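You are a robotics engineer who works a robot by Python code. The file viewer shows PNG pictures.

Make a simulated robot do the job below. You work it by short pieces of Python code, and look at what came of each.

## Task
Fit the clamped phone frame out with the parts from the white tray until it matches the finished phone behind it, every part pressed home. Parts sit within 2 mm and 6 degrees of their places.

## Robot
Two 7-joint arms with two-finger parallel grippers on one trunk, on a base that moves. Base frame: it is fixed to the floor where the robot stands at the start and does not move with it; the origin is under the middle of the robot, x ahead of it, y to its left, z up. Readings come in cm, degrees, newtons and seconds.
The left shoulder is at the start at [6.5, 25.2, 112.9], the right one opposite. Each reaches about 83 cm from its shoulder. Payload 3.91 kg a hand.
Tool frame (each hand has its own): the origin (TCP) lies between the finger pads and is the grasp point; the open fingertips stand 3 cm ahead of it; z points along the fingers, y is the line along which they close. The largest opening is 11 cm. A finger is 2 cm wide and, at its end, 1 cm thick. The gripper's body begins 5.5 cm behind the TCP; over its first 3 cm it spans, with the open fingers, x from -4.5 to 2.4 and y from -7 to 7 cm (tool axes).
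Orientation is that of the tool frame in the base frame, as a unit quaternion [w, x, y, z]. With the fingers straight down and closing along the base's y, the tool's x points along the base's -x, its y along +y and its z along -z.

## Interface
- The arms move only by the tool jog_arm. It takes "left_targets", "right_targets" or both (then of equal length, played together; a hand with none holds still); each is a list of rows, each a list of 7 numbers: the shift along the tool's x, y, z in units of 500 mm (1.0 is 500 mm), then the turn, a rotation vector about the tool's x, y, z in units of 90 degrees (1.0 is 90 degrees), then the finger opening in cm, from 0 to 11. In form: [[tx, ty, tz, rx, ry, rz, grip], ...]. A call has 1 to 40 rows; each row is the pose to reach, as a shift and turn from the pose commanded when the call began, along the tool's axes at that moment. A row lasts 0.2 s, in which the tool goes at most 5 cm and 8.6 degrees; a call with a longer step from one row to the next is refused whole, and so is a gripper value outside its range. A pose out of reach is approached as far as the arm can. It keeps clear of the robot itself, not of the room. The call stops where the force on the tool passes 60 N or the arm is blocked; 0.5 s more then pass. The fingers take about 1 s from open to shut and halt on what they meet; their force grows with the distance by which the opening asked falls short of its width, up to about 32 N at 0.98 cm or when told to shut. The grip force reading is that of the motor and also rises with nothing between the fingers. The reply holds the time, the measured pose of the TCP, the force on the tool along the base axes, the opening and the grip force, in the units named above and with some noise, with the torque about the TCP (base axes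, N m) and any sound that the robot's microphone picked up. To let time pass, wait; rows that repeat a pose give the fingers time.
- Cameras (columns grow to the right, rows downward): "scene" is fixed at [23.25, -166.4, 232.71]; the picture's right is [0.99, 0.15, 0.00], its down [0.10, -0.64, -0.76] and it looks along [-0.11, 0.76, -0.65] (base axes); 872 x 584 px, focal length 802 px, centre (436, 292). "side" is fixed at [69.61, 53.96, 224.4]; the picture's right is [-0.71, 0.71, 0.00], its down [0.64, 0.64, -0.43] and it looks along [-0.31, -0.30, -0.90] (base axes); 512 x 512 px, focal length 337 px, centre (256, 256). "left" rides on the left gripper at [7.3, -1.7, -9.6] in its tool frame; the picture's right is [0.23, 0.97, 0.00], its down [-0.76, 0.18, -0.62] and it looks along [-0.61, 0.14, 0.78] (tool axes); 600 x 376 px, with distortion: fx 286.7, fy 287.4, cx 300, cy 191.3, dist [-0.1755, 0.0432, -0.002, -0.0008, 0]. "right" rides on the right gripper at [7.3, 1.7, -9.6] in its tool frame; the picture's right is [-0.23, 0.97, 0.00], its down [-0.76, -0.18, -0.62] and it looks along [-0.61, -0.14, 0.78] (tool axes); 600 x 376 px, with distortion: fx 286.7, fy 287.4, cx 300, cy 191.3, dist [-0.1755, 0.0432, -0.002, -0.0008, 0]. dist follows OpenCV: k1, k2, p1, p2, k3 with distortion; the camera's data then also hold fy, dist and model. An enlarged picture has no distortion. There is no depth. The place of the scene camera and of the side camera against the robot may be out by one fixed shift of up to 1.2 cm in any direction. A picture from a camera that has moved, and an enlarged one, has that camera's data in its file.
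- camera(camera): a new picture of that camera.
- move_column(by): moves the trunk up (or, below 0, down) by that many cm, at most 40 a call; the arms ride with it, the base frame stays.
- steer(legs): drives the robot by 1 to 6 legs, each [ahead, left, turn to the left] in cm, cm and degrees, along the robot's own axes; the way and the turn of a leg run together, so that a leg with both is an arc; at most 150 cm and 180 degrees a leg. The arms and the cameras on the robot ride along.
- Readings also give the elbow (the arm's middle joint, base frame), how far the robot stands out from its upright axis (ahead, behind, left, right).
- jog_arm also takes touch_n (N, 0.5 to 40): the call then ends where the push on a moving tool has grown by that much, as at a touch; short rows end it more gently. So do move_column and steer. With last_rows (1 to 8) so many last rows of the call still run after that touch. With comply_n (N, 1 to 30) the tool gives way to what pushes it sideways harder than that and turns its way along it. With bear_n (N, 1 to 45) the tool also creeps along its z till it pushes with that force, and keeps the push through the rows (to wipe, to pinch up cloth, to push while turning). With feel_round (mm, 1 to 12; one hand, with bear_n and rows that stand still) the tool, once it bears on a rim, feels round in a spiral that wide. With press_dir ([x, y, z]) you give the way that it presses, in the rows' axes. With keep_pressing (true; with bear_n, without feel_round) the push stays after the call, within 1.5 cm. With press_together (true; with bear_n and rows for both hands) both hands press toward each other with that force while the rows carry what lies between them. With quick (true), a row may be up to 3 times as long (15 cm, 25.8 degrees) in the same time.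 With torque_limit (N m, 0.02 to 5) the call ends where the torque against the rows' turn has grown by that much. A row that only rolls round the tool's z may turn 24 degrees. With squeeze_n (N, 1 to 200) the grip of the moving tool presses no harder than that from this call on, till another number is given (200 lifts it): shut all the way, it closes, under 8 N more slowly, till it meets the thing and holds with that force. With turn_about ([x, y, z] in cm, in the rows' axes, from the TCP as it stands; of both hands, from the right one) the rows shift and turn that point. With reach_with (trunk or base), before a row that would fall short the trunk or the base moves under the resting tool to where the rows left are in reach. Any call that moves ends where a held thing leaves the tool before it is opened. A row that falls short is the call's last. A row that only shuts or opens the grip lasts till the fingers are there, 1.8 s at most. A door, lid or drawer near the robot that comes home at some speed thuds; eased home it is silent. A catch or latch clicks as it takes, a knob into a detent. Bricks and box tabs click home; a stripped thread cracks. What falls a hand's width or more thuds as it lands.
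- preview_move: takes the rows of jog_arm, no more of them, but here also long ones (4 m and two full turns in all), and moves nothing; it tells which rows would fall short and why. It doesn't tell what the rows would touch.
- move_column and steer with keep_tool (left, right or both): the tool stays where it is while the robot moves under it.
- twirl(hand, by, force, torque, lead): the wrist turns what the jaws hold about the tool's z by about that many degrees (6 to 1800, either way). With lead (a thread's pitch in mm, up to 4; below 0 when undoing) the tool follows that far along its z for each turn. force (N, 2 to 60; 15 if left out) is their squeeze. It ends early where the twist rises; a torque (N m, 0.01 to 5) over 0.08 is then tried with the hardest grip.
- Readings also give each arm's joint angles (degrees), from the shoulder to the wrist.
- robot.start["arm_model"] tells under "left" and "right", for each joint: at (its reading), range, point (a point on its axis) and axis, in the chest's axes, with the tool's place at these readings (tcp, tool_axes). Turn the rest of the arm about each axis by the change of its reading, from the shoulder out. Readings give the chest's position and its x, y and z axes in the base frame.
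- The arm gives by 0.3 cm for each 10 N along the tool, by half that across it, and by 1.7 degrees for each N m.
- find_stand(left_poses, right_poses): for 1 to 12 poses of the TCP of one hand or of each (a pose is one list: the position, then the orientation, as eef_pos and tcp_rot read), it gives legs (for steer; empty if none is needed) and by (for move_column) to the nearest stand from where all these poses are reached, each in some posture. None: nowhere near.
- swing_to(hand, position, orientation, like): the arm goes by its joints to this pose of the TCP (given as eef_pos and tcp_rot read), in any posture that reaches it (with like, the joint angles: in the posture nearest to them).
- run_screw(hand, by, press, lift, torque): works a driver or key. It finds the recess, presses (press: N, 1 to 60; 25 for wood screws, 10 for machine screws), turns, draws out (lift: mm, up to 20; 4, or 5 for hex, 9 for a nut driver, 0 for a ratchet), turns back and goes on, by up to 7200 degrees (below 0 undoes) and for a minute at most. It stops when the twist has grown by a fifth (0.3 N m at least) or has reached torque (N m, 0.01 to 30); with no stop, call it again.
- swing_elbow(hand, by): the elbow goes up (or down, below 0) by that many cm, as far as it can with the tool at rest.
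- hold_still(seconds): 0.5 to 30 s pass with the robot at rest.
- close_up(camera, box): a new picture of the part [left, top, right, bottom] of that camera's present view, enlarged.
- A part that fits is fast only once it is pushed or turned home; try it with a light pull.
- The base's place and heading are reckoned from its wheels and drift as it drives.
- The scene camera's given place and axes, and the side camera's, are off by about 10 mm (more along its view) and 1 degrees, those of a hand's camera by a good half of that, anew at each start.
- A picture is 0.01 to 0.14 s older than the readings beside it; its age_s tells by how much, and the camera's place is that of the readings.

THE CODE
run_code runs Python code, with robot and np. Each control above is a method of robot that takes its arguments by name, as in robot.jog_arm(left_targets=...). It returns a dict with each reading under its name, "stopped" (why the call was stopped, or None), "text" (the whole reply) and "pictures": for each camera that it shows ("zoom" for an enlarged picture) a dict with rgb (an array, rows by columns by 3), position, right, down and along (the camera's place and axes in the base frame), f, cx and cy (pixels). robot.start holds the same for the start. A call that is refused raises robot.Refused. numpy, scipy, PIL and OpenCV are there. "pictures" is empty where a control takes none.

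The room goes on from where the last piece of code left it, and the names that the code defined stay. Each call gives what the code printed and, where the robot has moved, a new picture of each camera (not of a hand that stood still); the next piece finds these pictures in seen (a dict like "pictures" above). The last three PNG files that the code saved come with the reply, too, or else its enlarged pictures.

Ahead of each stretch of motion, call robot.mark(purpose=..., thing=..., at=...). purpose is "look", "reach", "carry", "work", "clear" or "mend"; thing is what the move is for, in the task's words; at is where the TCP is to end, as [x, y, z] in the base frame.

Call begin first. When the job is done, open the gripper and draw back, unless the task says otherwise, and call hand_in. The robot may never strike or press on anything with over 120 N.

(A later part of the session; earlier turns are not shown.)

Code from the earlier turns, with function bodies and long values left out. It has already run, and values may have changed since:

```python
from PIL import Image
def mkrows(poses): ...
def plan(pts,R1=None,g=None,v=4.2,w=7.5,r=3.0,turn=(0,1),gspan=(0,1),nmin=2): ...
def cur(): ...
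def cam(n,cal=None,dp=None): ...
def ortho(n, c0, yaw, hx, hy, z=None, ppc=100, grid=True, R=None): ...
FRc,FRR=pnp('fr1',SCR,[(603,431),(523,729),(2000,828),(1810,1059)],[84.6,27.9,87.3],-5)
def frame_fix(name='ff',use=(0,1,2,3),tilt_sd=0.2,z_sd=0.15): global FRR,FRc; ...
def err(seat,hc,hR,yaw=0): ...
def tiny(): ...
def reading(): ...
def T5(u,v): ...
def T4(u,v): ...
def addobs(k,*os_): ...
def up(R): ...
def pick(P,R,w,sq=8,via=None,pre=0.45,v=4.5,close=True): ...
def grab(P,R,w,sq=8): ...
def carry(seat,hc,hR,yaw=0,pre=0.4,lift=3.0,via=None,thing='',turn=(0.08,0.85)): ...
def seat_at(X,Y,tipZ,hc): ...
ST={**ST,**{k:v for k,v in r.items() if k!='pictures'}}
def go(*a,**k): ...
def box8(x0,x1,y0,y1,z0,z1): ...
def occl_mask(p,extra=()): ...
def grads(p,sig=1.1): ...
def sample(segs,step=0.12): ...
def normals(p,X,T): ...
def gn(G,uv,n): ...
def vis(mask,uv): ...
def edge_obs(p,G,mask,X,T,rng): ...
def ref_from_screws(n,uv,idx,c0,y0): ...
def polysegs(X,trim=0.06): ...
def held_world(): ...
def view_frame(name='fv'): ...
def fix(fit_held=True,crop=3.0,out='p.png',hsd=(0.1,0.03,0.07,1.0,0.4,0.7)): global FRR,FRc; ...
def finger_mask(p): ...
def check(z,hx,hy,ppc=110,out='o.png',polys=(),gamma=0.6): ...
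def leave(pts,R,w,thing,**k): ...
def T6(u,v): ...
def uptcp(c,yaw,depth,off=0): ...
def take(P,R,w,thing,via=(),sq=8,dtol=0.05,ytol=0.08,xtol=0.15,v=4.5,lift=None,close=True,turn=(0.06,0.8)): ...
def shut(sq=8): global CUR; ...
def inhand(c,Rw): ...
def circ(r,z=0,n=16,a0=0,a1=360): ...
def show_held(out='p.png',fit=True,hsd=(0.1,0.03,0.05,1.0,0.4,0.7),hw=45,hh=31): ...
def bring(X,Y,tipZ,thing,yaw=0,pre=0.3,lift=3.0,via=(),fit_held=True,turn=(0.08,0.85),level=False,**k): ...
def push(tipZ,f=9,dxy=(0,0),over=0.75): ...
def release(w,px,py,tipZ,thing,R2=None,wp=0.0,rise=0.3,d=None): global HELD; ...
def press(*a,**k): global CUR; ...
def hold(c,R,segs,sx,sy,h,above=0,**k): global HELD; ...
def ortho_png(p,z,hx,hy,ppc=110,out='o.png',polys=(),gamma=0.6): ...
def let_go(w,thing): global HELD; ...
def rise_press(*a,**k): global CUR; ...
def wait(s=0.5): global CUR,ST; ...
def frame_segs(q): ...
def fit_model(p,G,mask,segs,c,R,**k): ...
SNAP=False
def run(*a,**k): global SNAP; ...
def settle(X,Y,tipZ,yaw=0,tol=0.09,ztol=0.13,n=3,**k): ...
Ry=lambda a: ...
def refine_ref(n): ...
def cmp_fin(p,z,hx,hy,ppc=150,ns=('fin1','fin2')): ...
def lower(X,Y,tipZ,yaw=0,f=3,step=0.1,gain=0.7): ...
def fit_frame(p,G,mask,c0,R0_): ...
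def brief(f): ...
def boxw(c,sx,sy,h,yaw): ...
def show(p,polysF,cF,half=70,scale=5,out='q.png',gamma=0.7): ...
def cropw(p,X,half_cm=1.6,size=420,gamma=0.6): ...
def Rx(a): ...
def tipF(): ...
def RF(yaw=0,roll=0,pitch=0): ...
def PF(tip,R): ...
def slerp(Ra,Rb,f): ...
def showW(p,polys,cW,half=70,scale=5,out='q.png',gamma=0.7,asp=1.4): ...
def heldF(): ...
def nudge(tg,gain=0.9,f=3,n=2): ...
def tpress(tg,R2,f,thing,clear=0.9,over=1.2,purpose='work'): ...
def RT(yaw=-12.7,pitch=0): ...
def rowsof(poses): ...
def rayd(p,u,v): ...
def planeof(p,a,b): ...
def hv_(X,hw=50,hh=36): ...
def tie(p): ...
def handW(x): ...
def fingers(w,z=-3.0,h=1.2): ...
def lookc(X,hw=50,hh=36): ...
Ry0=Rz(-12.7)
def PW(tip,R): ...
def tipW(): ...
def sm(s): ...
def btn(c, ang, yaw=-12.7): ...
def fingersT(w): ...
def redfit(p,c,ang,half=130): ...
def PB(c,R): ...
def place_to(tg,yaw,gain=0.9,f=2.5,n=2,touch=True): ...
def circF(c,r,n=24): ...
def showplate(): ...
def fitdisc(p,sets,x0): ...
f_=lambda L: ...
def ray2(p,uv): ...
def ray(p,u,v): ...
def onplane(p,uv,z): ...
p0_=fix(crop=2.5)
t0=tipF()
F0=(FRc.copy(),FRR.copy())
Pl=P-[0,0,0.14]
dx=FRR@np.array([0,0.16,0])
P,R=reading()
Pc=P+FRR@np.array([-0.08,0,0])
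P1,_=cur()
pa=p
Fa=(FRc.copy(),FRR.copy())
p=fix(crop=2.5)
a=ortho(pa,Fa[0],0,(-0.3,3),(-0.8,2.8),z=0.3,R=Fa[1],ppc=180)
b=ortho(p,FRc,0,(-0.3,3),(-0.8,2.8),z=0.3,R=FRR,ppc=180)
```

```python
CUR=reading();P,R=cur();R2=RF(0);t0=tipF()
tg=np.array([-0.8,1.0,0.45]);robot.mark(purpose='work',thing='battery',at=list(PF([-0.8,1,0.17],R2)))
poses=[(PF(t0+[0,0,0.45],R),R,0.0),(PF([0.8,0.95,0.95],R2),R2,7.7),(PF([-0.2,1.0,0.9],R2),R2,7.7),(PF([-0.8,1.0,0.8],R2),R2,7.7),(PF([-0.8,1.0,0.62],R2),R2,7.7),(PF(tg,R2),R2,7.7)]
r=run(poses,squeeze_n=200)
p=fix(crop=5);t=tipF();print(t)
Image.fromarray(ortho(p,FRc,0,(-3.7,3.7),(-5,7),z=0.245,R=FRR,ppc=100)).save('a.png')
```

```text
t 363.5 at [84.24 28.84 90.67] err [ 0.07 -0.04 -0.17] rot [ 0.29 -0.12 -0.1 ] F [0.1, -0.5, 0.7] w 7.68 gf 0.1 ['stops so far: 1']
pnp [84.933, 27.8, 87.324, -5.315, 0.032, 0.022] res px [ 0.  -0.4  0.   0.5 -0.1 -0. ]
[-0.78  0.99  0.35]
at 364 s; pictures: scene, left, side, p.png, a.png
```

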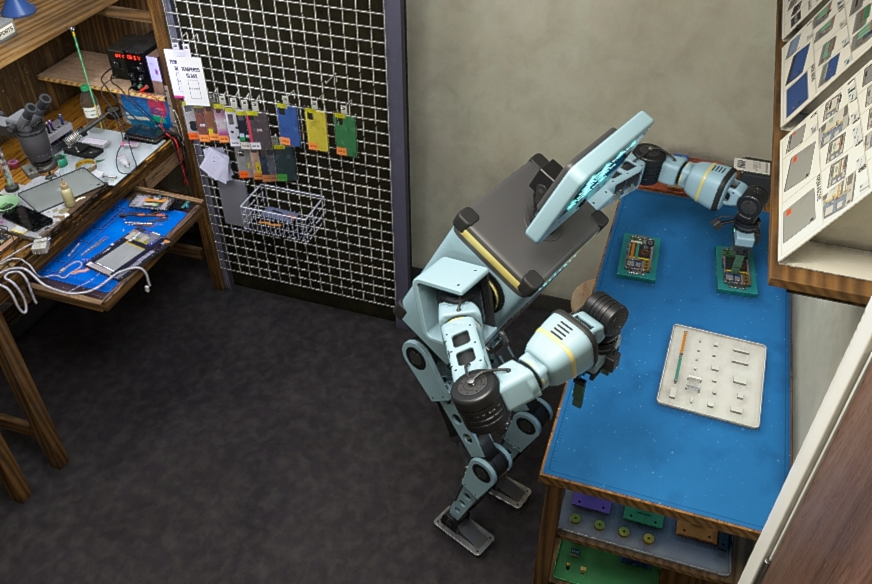

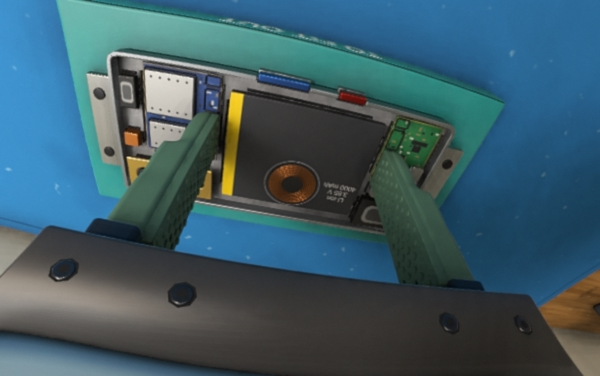

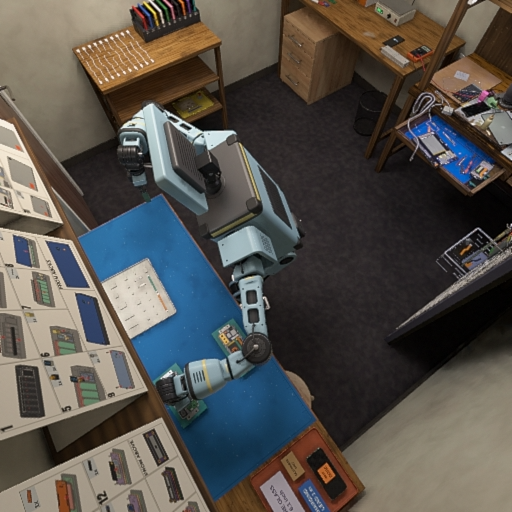

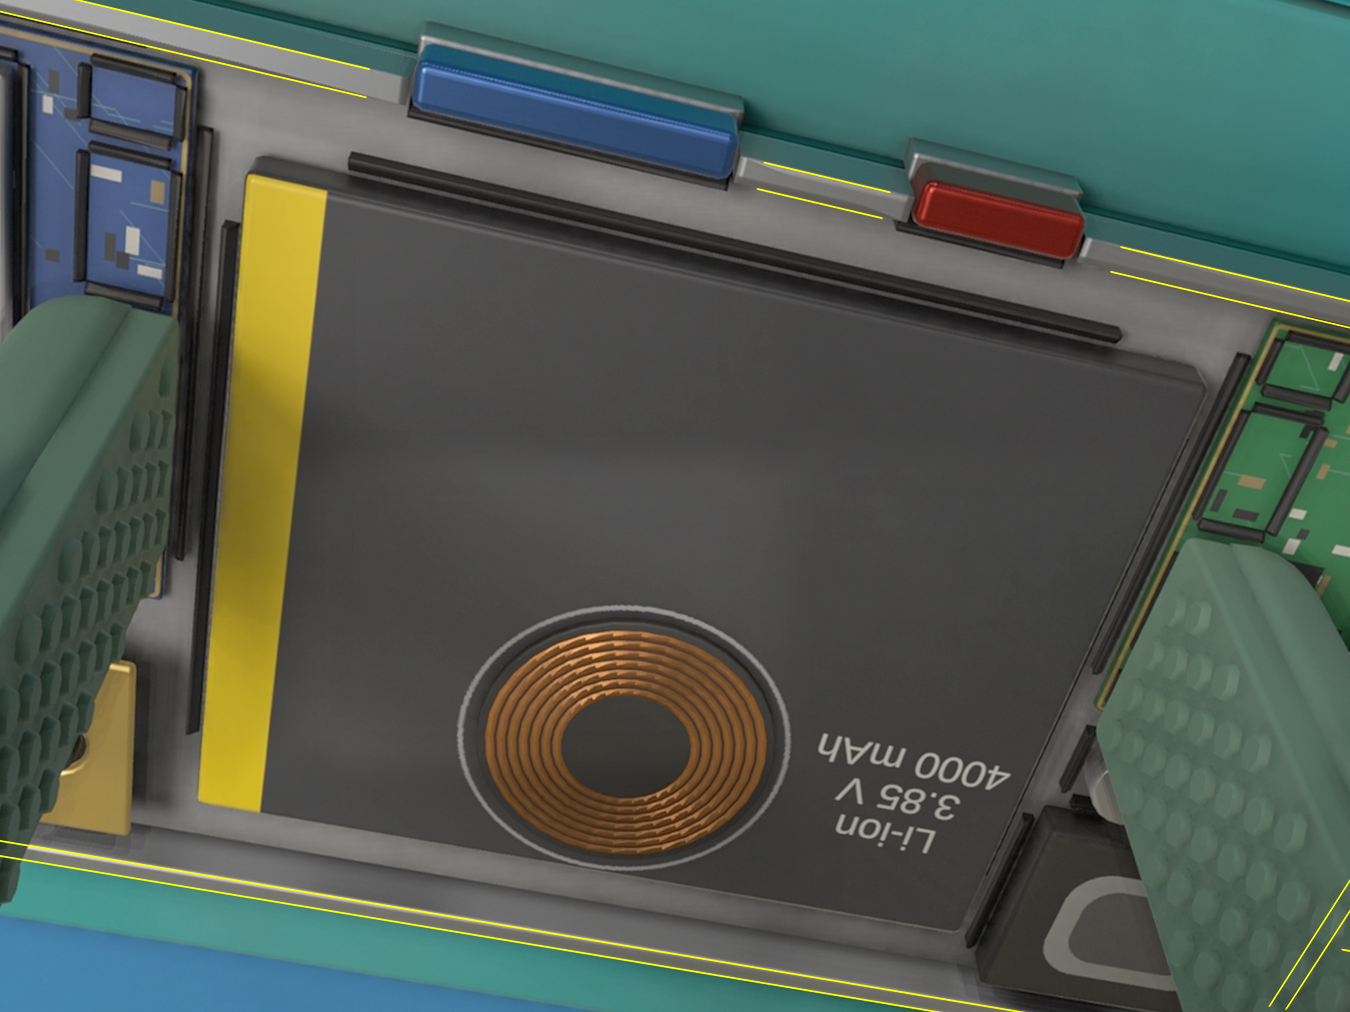

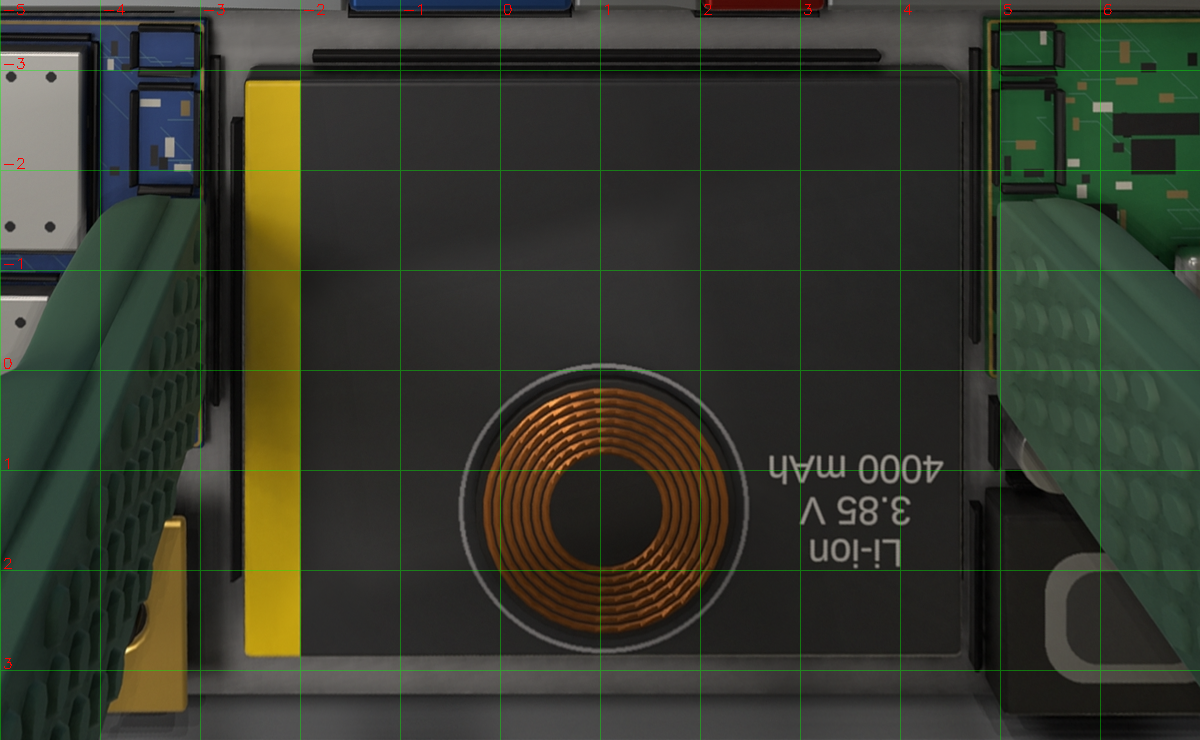

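```python
P,R=cur();t=tipF();robot.mark(purpose='work',thing='battery',at=list(P))
r=run([(P-[0,0,dz],R,7.7) for dz in (0.1,0.19,0.26)],touch_n=2)
p=fix(crop=5);print(tipF())
if tipF()[2]<0.2:
    shut(10)
    if 6.8<ST['left_width']<7.4:
        P,R=cur();r=run([(P+[0,0,dz],R,0.0) for dz in (0.08,0.16,0.24,0.32,0.40)],touch_n=3)
        print(r['stopped'])
        p=fix(crop=5);print(tipF())
        Image.fromarray(ortho(p,FRc,0,(-3.7,3.7),(-5,7),z=0.245,R=FRR,ppc=100)).save('a.png')
```

```text
t 364.4 at [84.17 28.85 90.52] err [-0.07  0.01  0.11] rot [-0.03 -0.02  0.05] F [0.3, 0.3, -1.1] w 7.68 gf 0.1 ['stops so far: 1']
pnp [84.886, 27.708, 87.353, -5.269, 0.008, 0.012] res px [ 0.2  0.  -0.2 -0.  -0.  -0.1]
[-0.82  1.08  0.17]
t 365.2 at [84.17 28.79 90.51] err [-0.   -0.05 -0.01] rot [-0.02  0.   -0.  ] F [-0.5, -1.7, 0.9] w 7.14 gf 8.4 ['stops so far: 1']
t 366.6 at [84.22 28.87 90.91] err [ 0.05  0.04 -0.  ] rot [ 0.07  0.03 -0.04] F [0.1, 0.7, -0.6] w 7.14 gf 8.9 ['stops so far: 1']
None
pnp [84.9, 27.773, 87.315, -5.314, 0.03, 0.03] res px [ 0.3 -0.1 -0.4  0.2  0.  -0.1]
[-0.78  1.04  0.6 ]
at 367 s; pictures: scene, left, side, p.png, a.png
```

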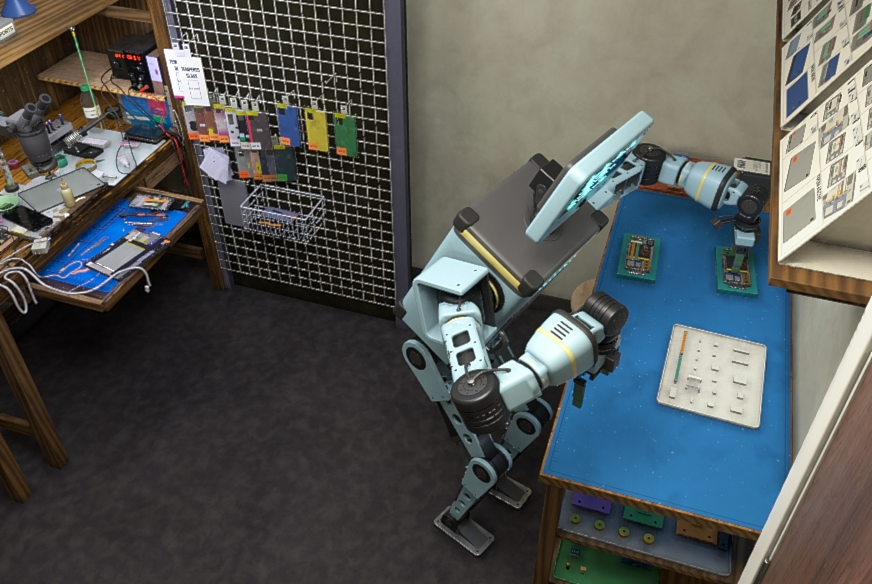

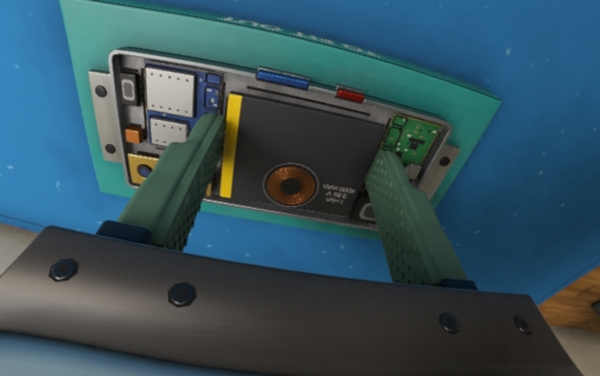

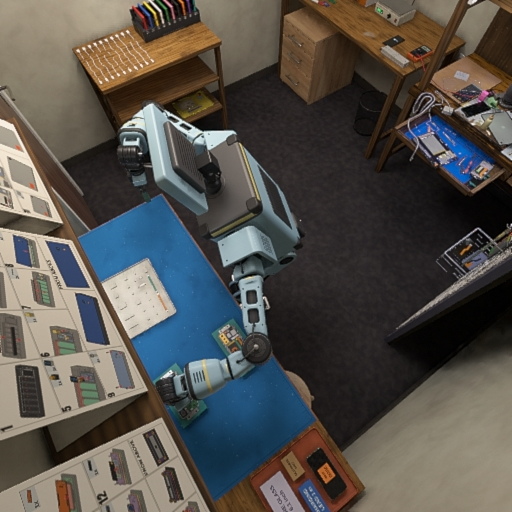

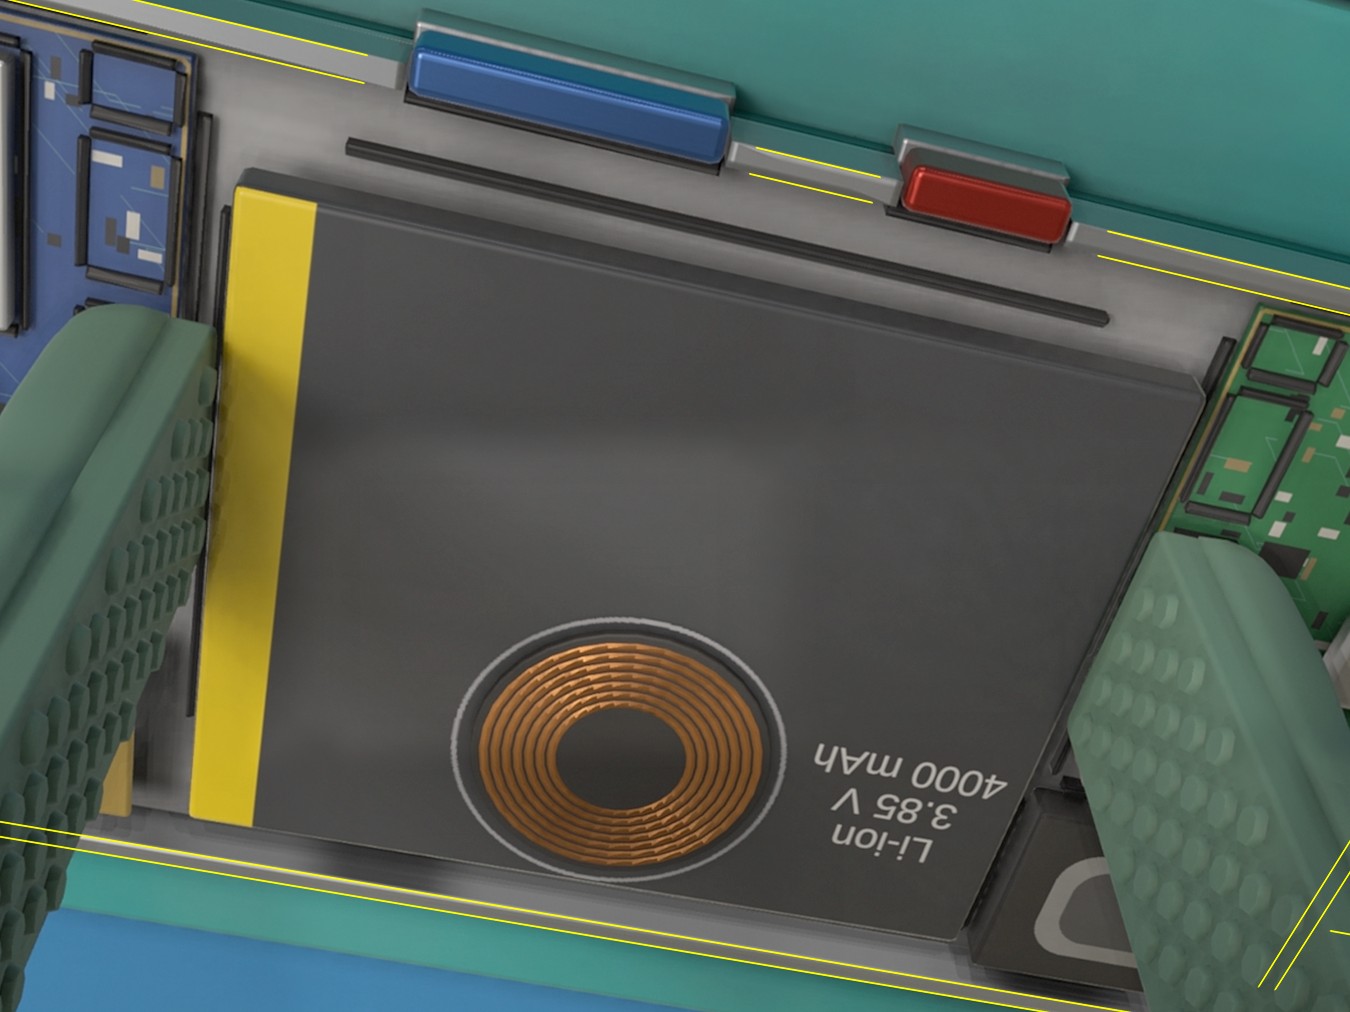

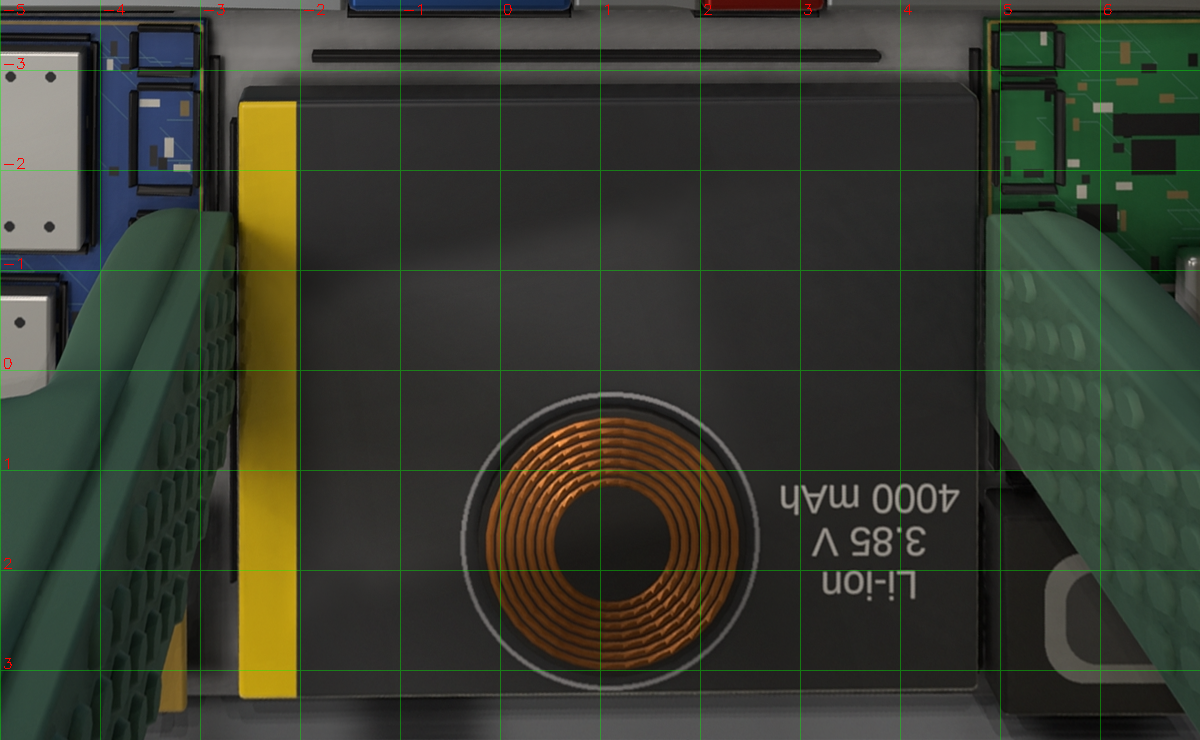

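```python
P,R=cur();t=tipF();robot.mark(purpose='carry',thing='battery',at=list(P-[0,0,0.42]))
d=FRR@np.array([-0.03,-0.03,0])
r=run([(P+d-[0,0,dz],R,0.0) for dz in (0.15,0.28,0.38,0.46,0.54,0.62)],touch_n=4)
print(r['text'][-200:])
p=fix(crop=5);print(tipF())
im=cmp_fin(p,0.245,(-3.5,3.5),(-3.2,5.2),ppc=75);Image.fromarray(im).save('a.png')
```

```text
t 368.5 at [84.26 28.78 90.47] err [ 0.07 -0.06  0.18] rot [-0.04 -0.07  0.  ] F [1.0, 0.3, 1.0] w 7.14 gf 8.8 ['stops so far: 1', 'stopped in row 6 (left hand): the force on the tool changed ']
.3983, -0.2298, 0.888]]
stops so far: 1
stopped in row 6 (left hand): the force on the tool changed by as much as was asked; the commanded pose now lies on the row's line, as far along as the tool got
pnp [84.944, 27.76, 87.343, -5.332, 0.019, 0.008] res px [-0.2 -0.4  0.3  0.5 -0.1  0. ]
[-0.78  0.97  0.13]
at 368 s; pictures: scene, left, side, p.png, a.png
```

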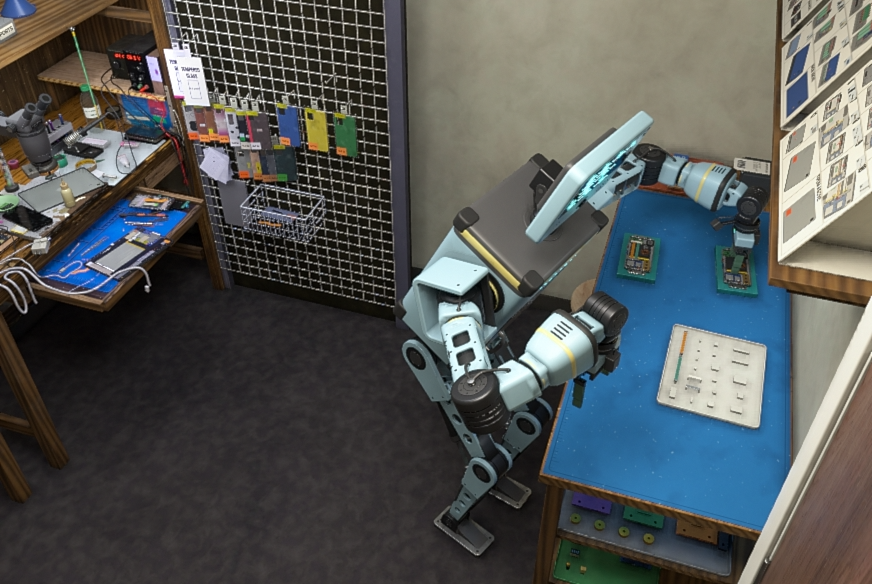

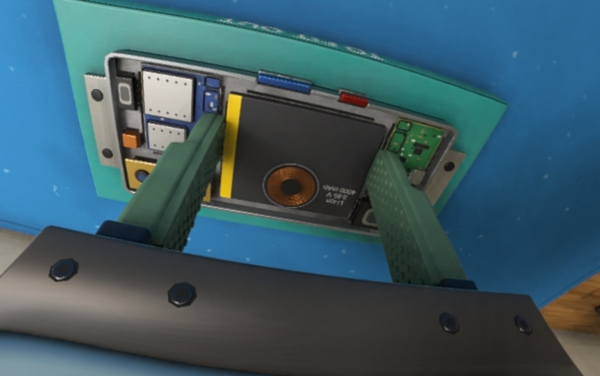

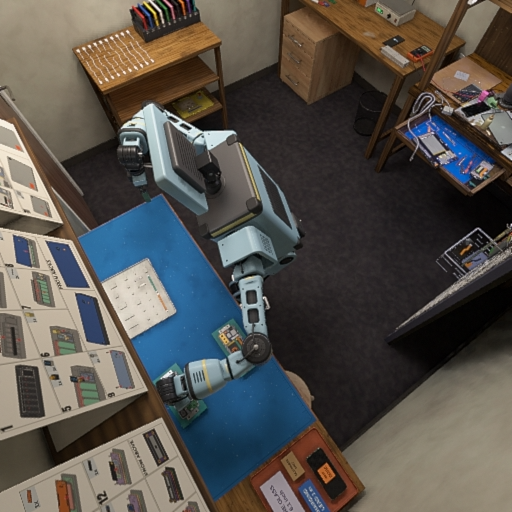

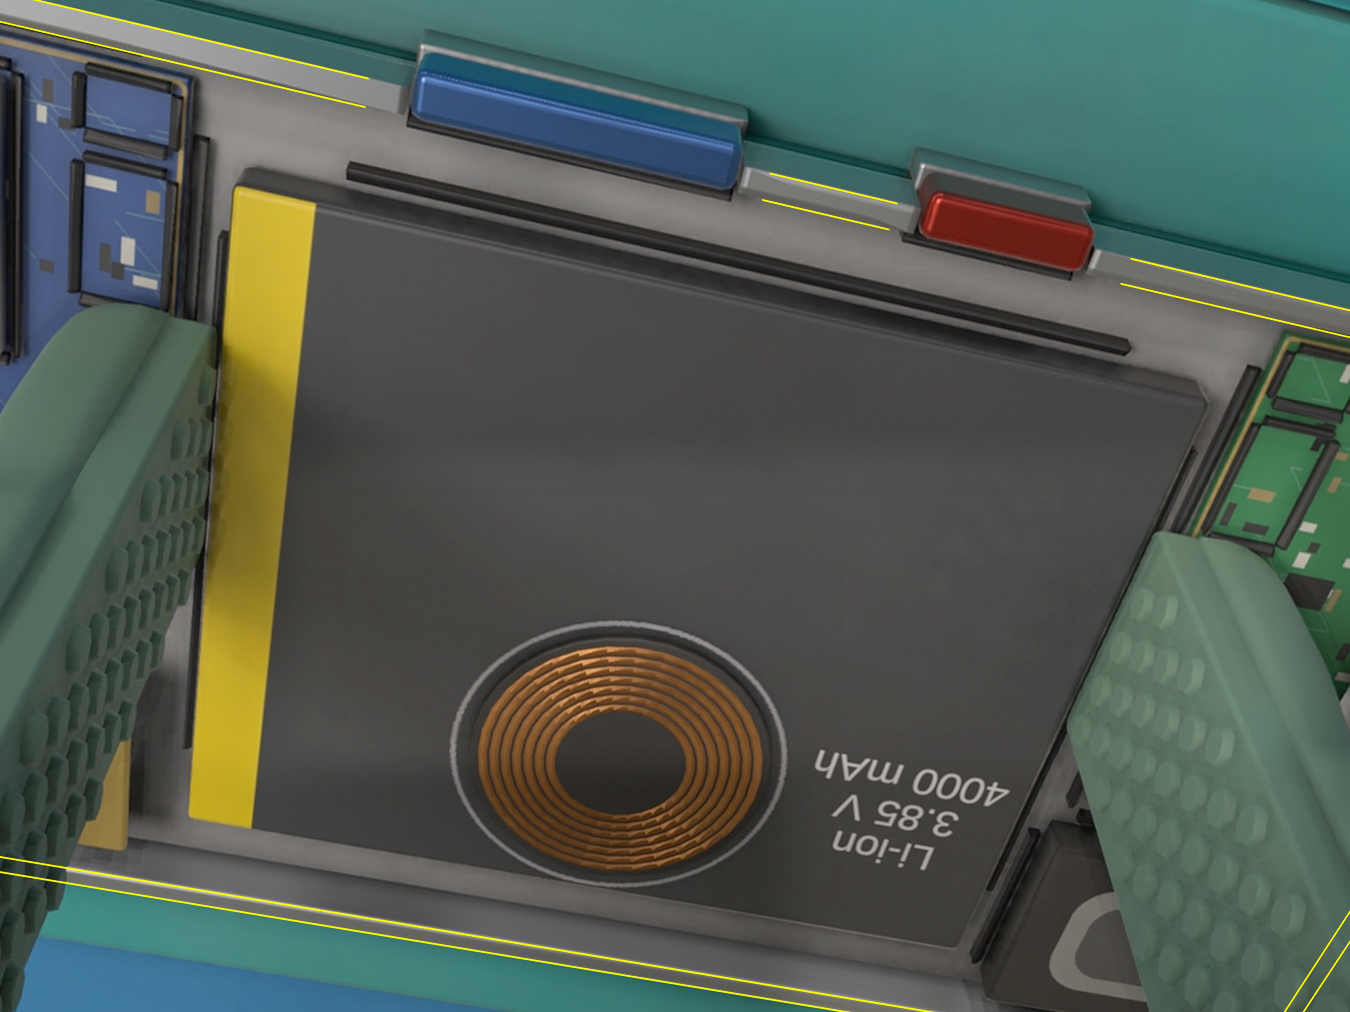

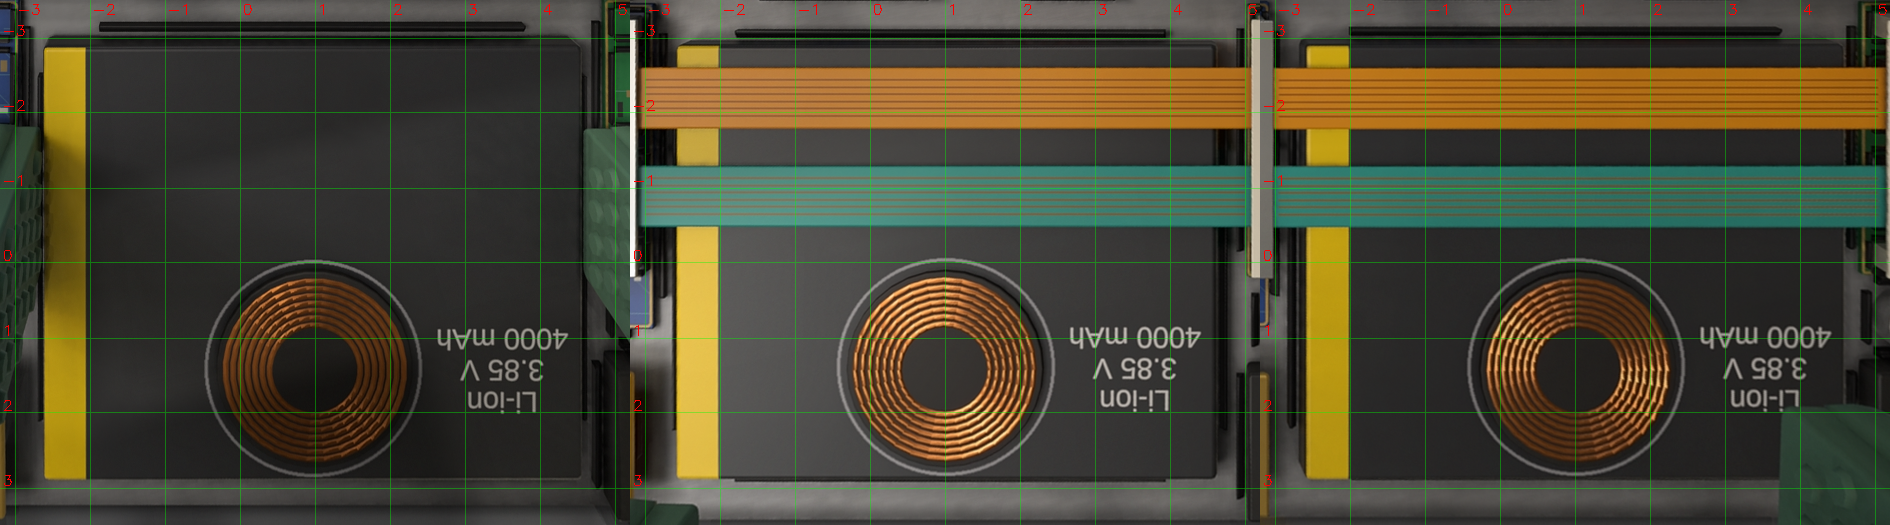

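```python
a=robot.close_up(camera='side',box=[0,280,140,440])['pictures']['zoom']['rgb'];Image.fromarray(a).save('a.png')
b=robot.close_up(camera='side',box=[0,410,200,512])['pictures']['zoom']['rgb'];Image.fromarray(b).save('b.png')
p=cam('tr1');Image.fromarray(ortho(p,[74.3,-13,86.3],-12.7,(-11.5,12),(-17,16),z=0,ppc=45,grid=False)).save('c.png')
```

```text
at 368 s; pictures: a.png, b.png, c.png
```

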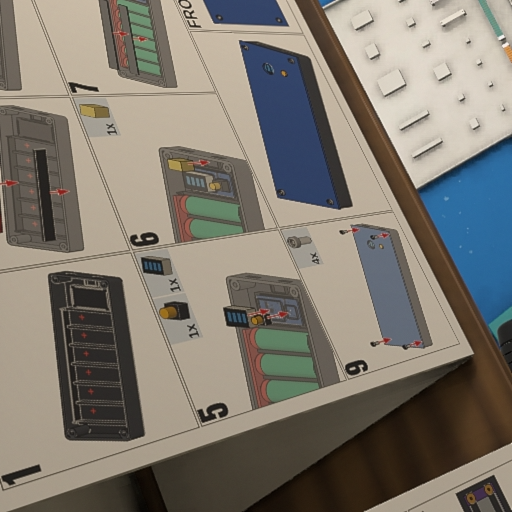

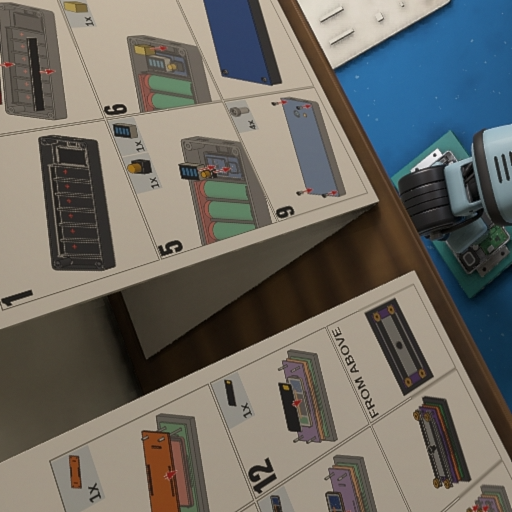

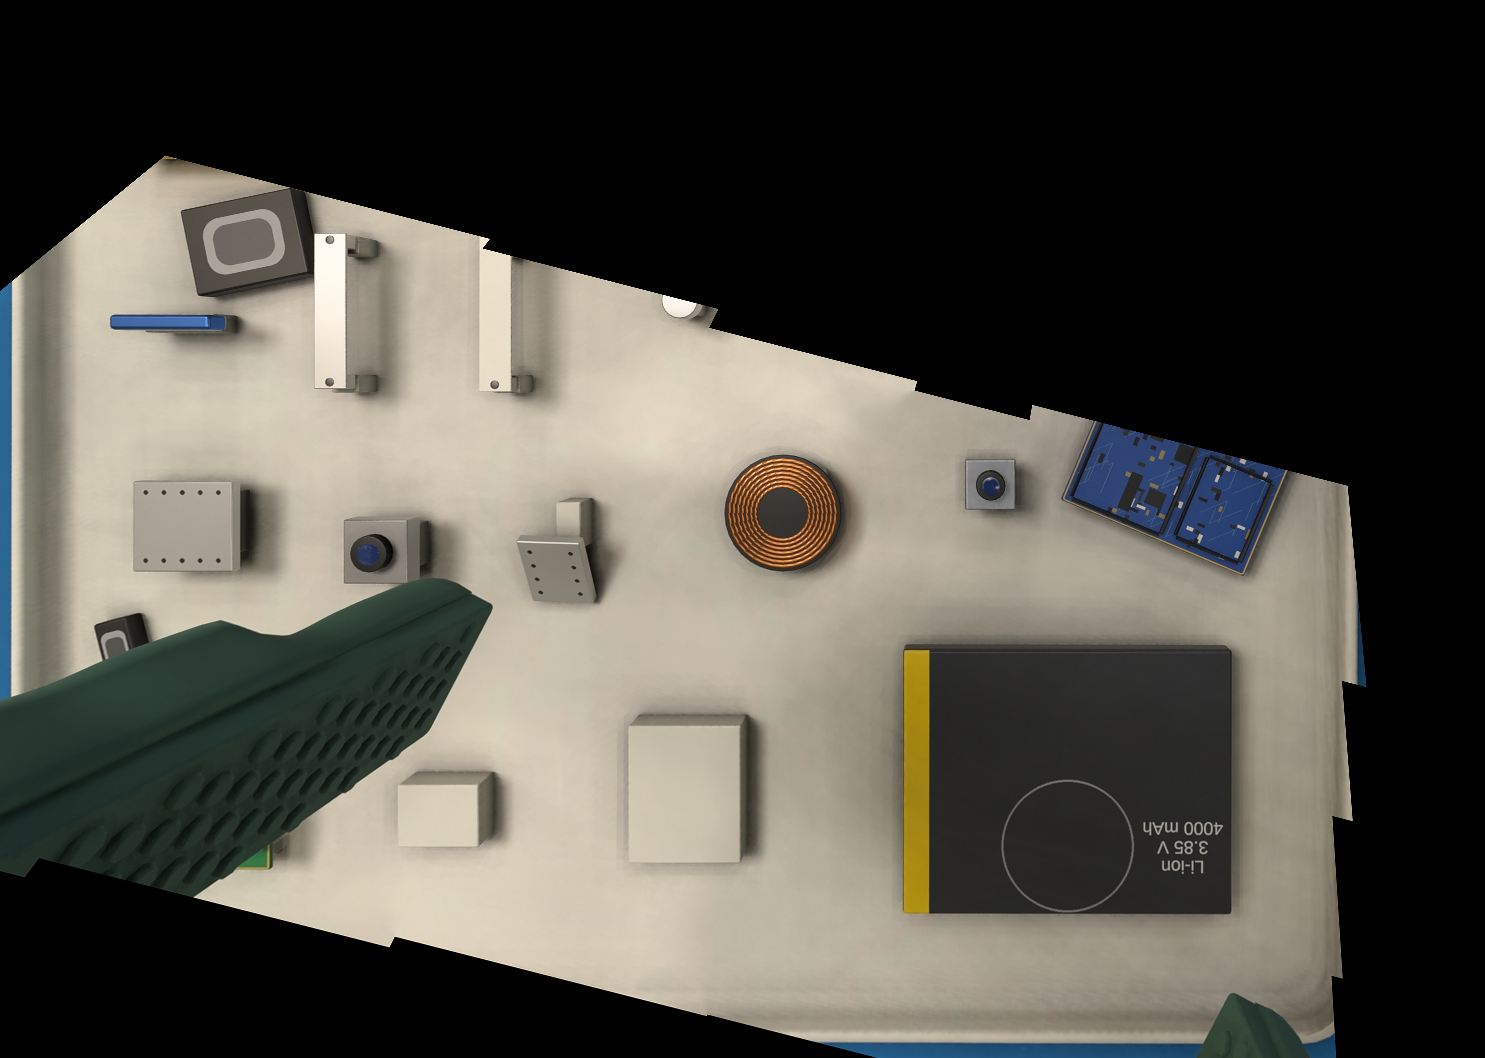

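```python
a=robot.close_up(camera='scene',box=[650,315,780,435])['pictures']['zoom']['rgb'];Image.fromarray(a).resize((a.shape[1]*3//2,a.shape[0]*3//2),Image.BICUBIC).save('a.png')
b=robot.close_up(camera='side',box=[95,252,183,340])['pictures']['zoom']['rgb'];Image.fromarray(b).resize((b.shape[1]*2,b.shape[0]*2),Image.BICUBIC).save('b.png')
```

```text
at 368 s; pictures: a.png, b.png
```

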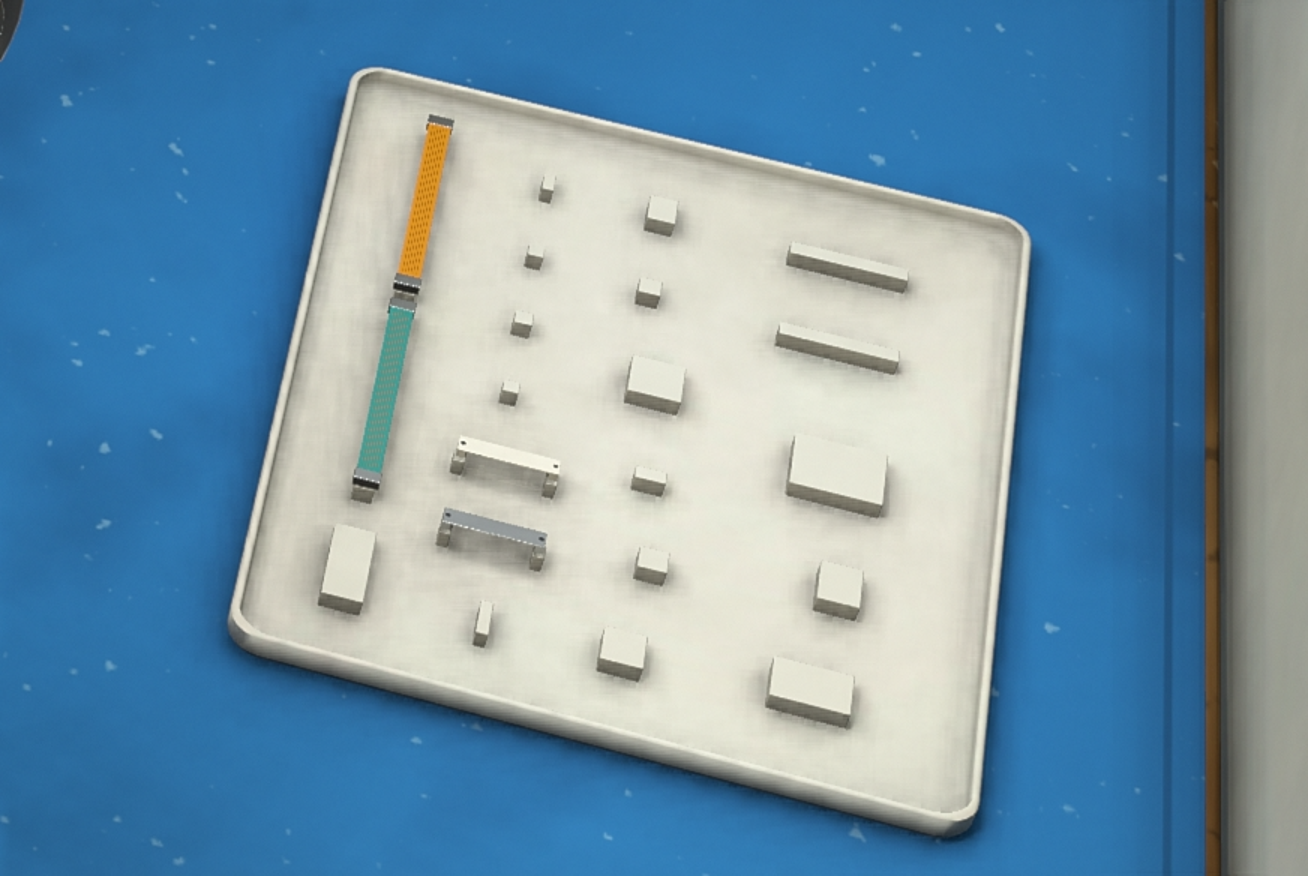

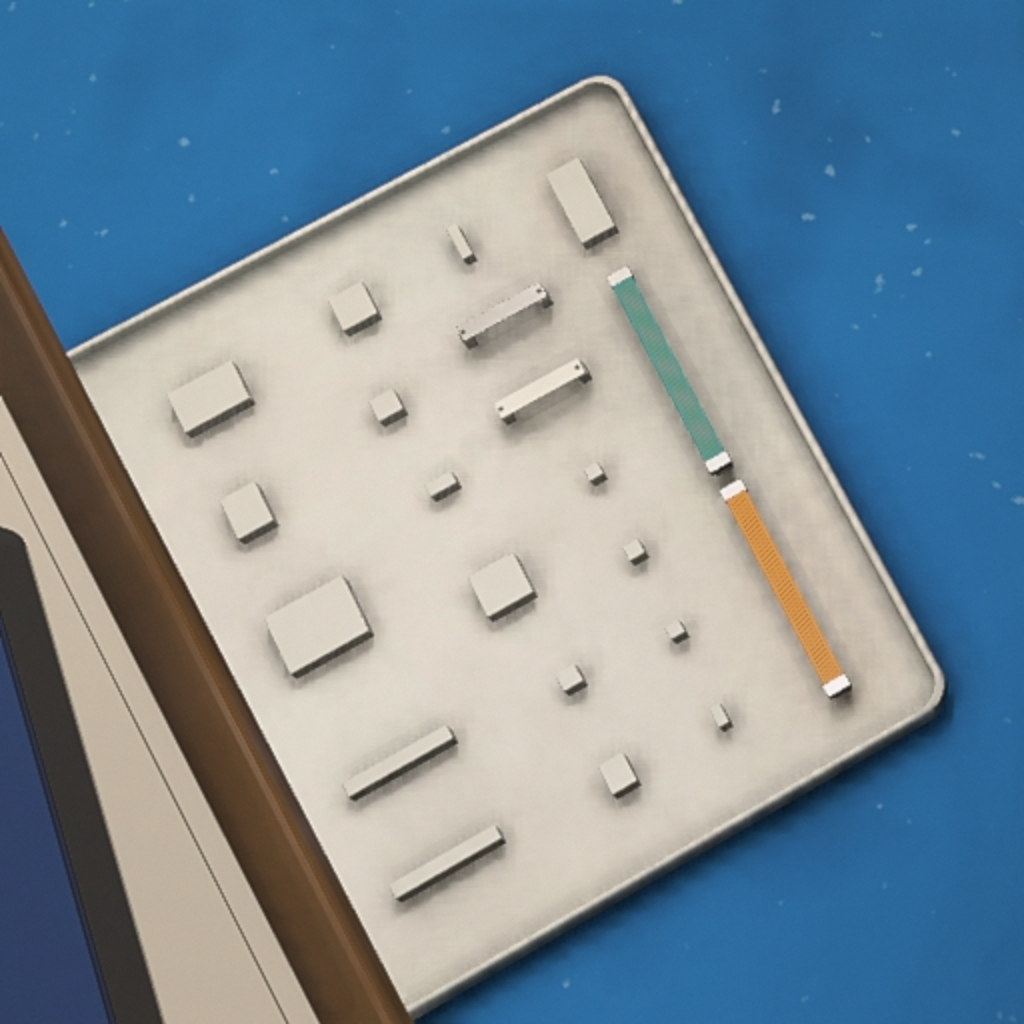

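```python
P,R=cur();t=tipF();robot.mark(purpose='work',thing='battery',at=list(PF([-1.05,1.0,0.31],R)))
poses=[(P,R,7.6),(PF([-0.85,1,0.45],R),R,7.6),(PF([-1.0,1,0.7],R),R,7.6),(PF([-1.05,1,0.7],R),R,2.6),(PF([-1.05,1,0.5],R),R,2.6),(PF([-1.05,1,0.36],R),R,2.6)]
r=run(poses,squeeze_n=200)
P,R=cur();print(tipF())
r=run([(P,R,2.6)]*16,bear_n=28);print(SNAP, r['text'][-120:])
Pb,Rb=cur();Fb=ST['left_wrist_force']
p=fix(crop=4);print(tipF())
```

```text
t 371.1 at [83.91 28.83 90.67] err [-0.08 -0.01 -0.03] rot [-0.01 -0.05 -0.02] F [-0.1, 0.6, 0.4] w 2.64 gf 0.1 ['stops so far: 1']
[-1.12  0.98  0.33]
t 374.6 at [83.91 28.85 90.67] err [-0.    0.02  0.  ] rot [-0.25 -0.21  0.01] F [-0.4, 1.8, 28.6] w 2.61 gf 0.0 ['stops so far: 1']
False 29, 114.0]
chest axes: [[0.7701, -0.4434, -0.4587], [0.4998, 0.8662, 0.0018], [0.3965, -0.2306, 0.8886]]
stops so far: 1
pnp [84.913, 27.785, 87.367, -5.373, -0.037, 0.079] res px [ 0.4  0.2 -0.4 -0.3 -0.5 -0.7  0.4  0.8]
[-1.08  0.97  0.3 ]
at 375 s; pictures: scene, left, side, p.png
```

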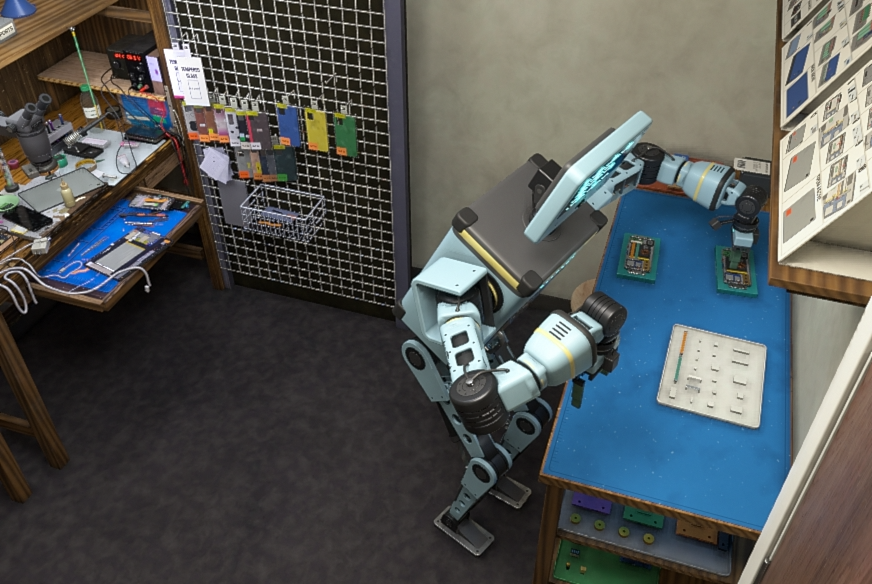

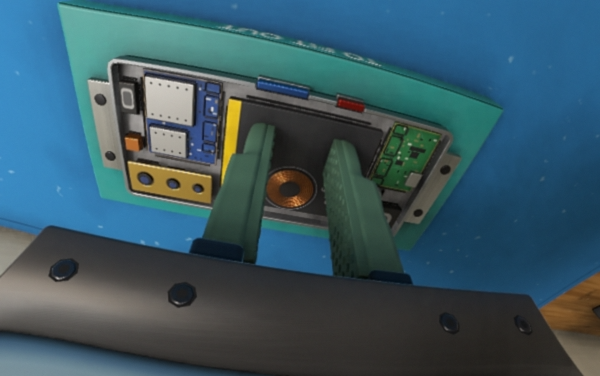

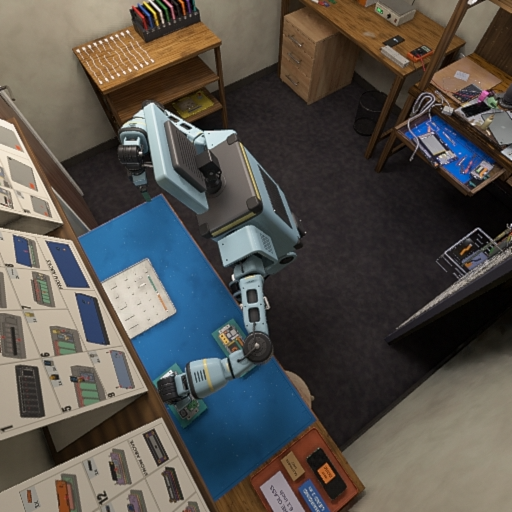

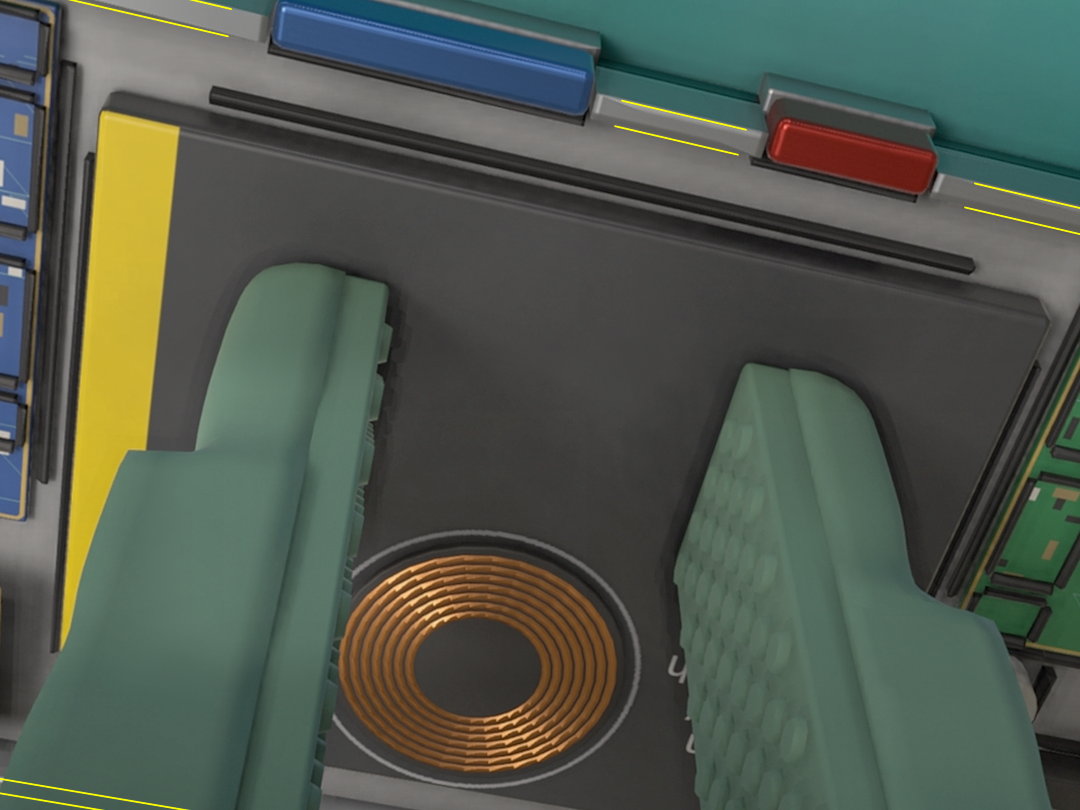

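```python
P,R=reading();CUR=(P-[0,0,1.15],R)
cT=np.array([64.72,-14.94,86.63])+Ry0@np.array([0,-0.57,0]);g=cT+Ry0@np.array([0,-2.2,0])
Pg,Rg=uptcp(g,-102.7,0.19,0)
robot.mark(purpose='reach',thing='teal flex cable',at=list(Pg))
poses=plan([P+[0,0,3.5],Pg+[3,7,6.5],Pg+[0,0,3.2],Pg+[0,0,1.5]],Rg,2.0,v=4.5,turn=(0.08,0.85),gspan=(0.08,1),r=2.0)
print(len(poses));pv=robot.preview_move(left_targets=mkrows(poses));print(pv['text'][:600])
```

```text
20
every row is in reach
at 375 s; pictures: scene, side
```

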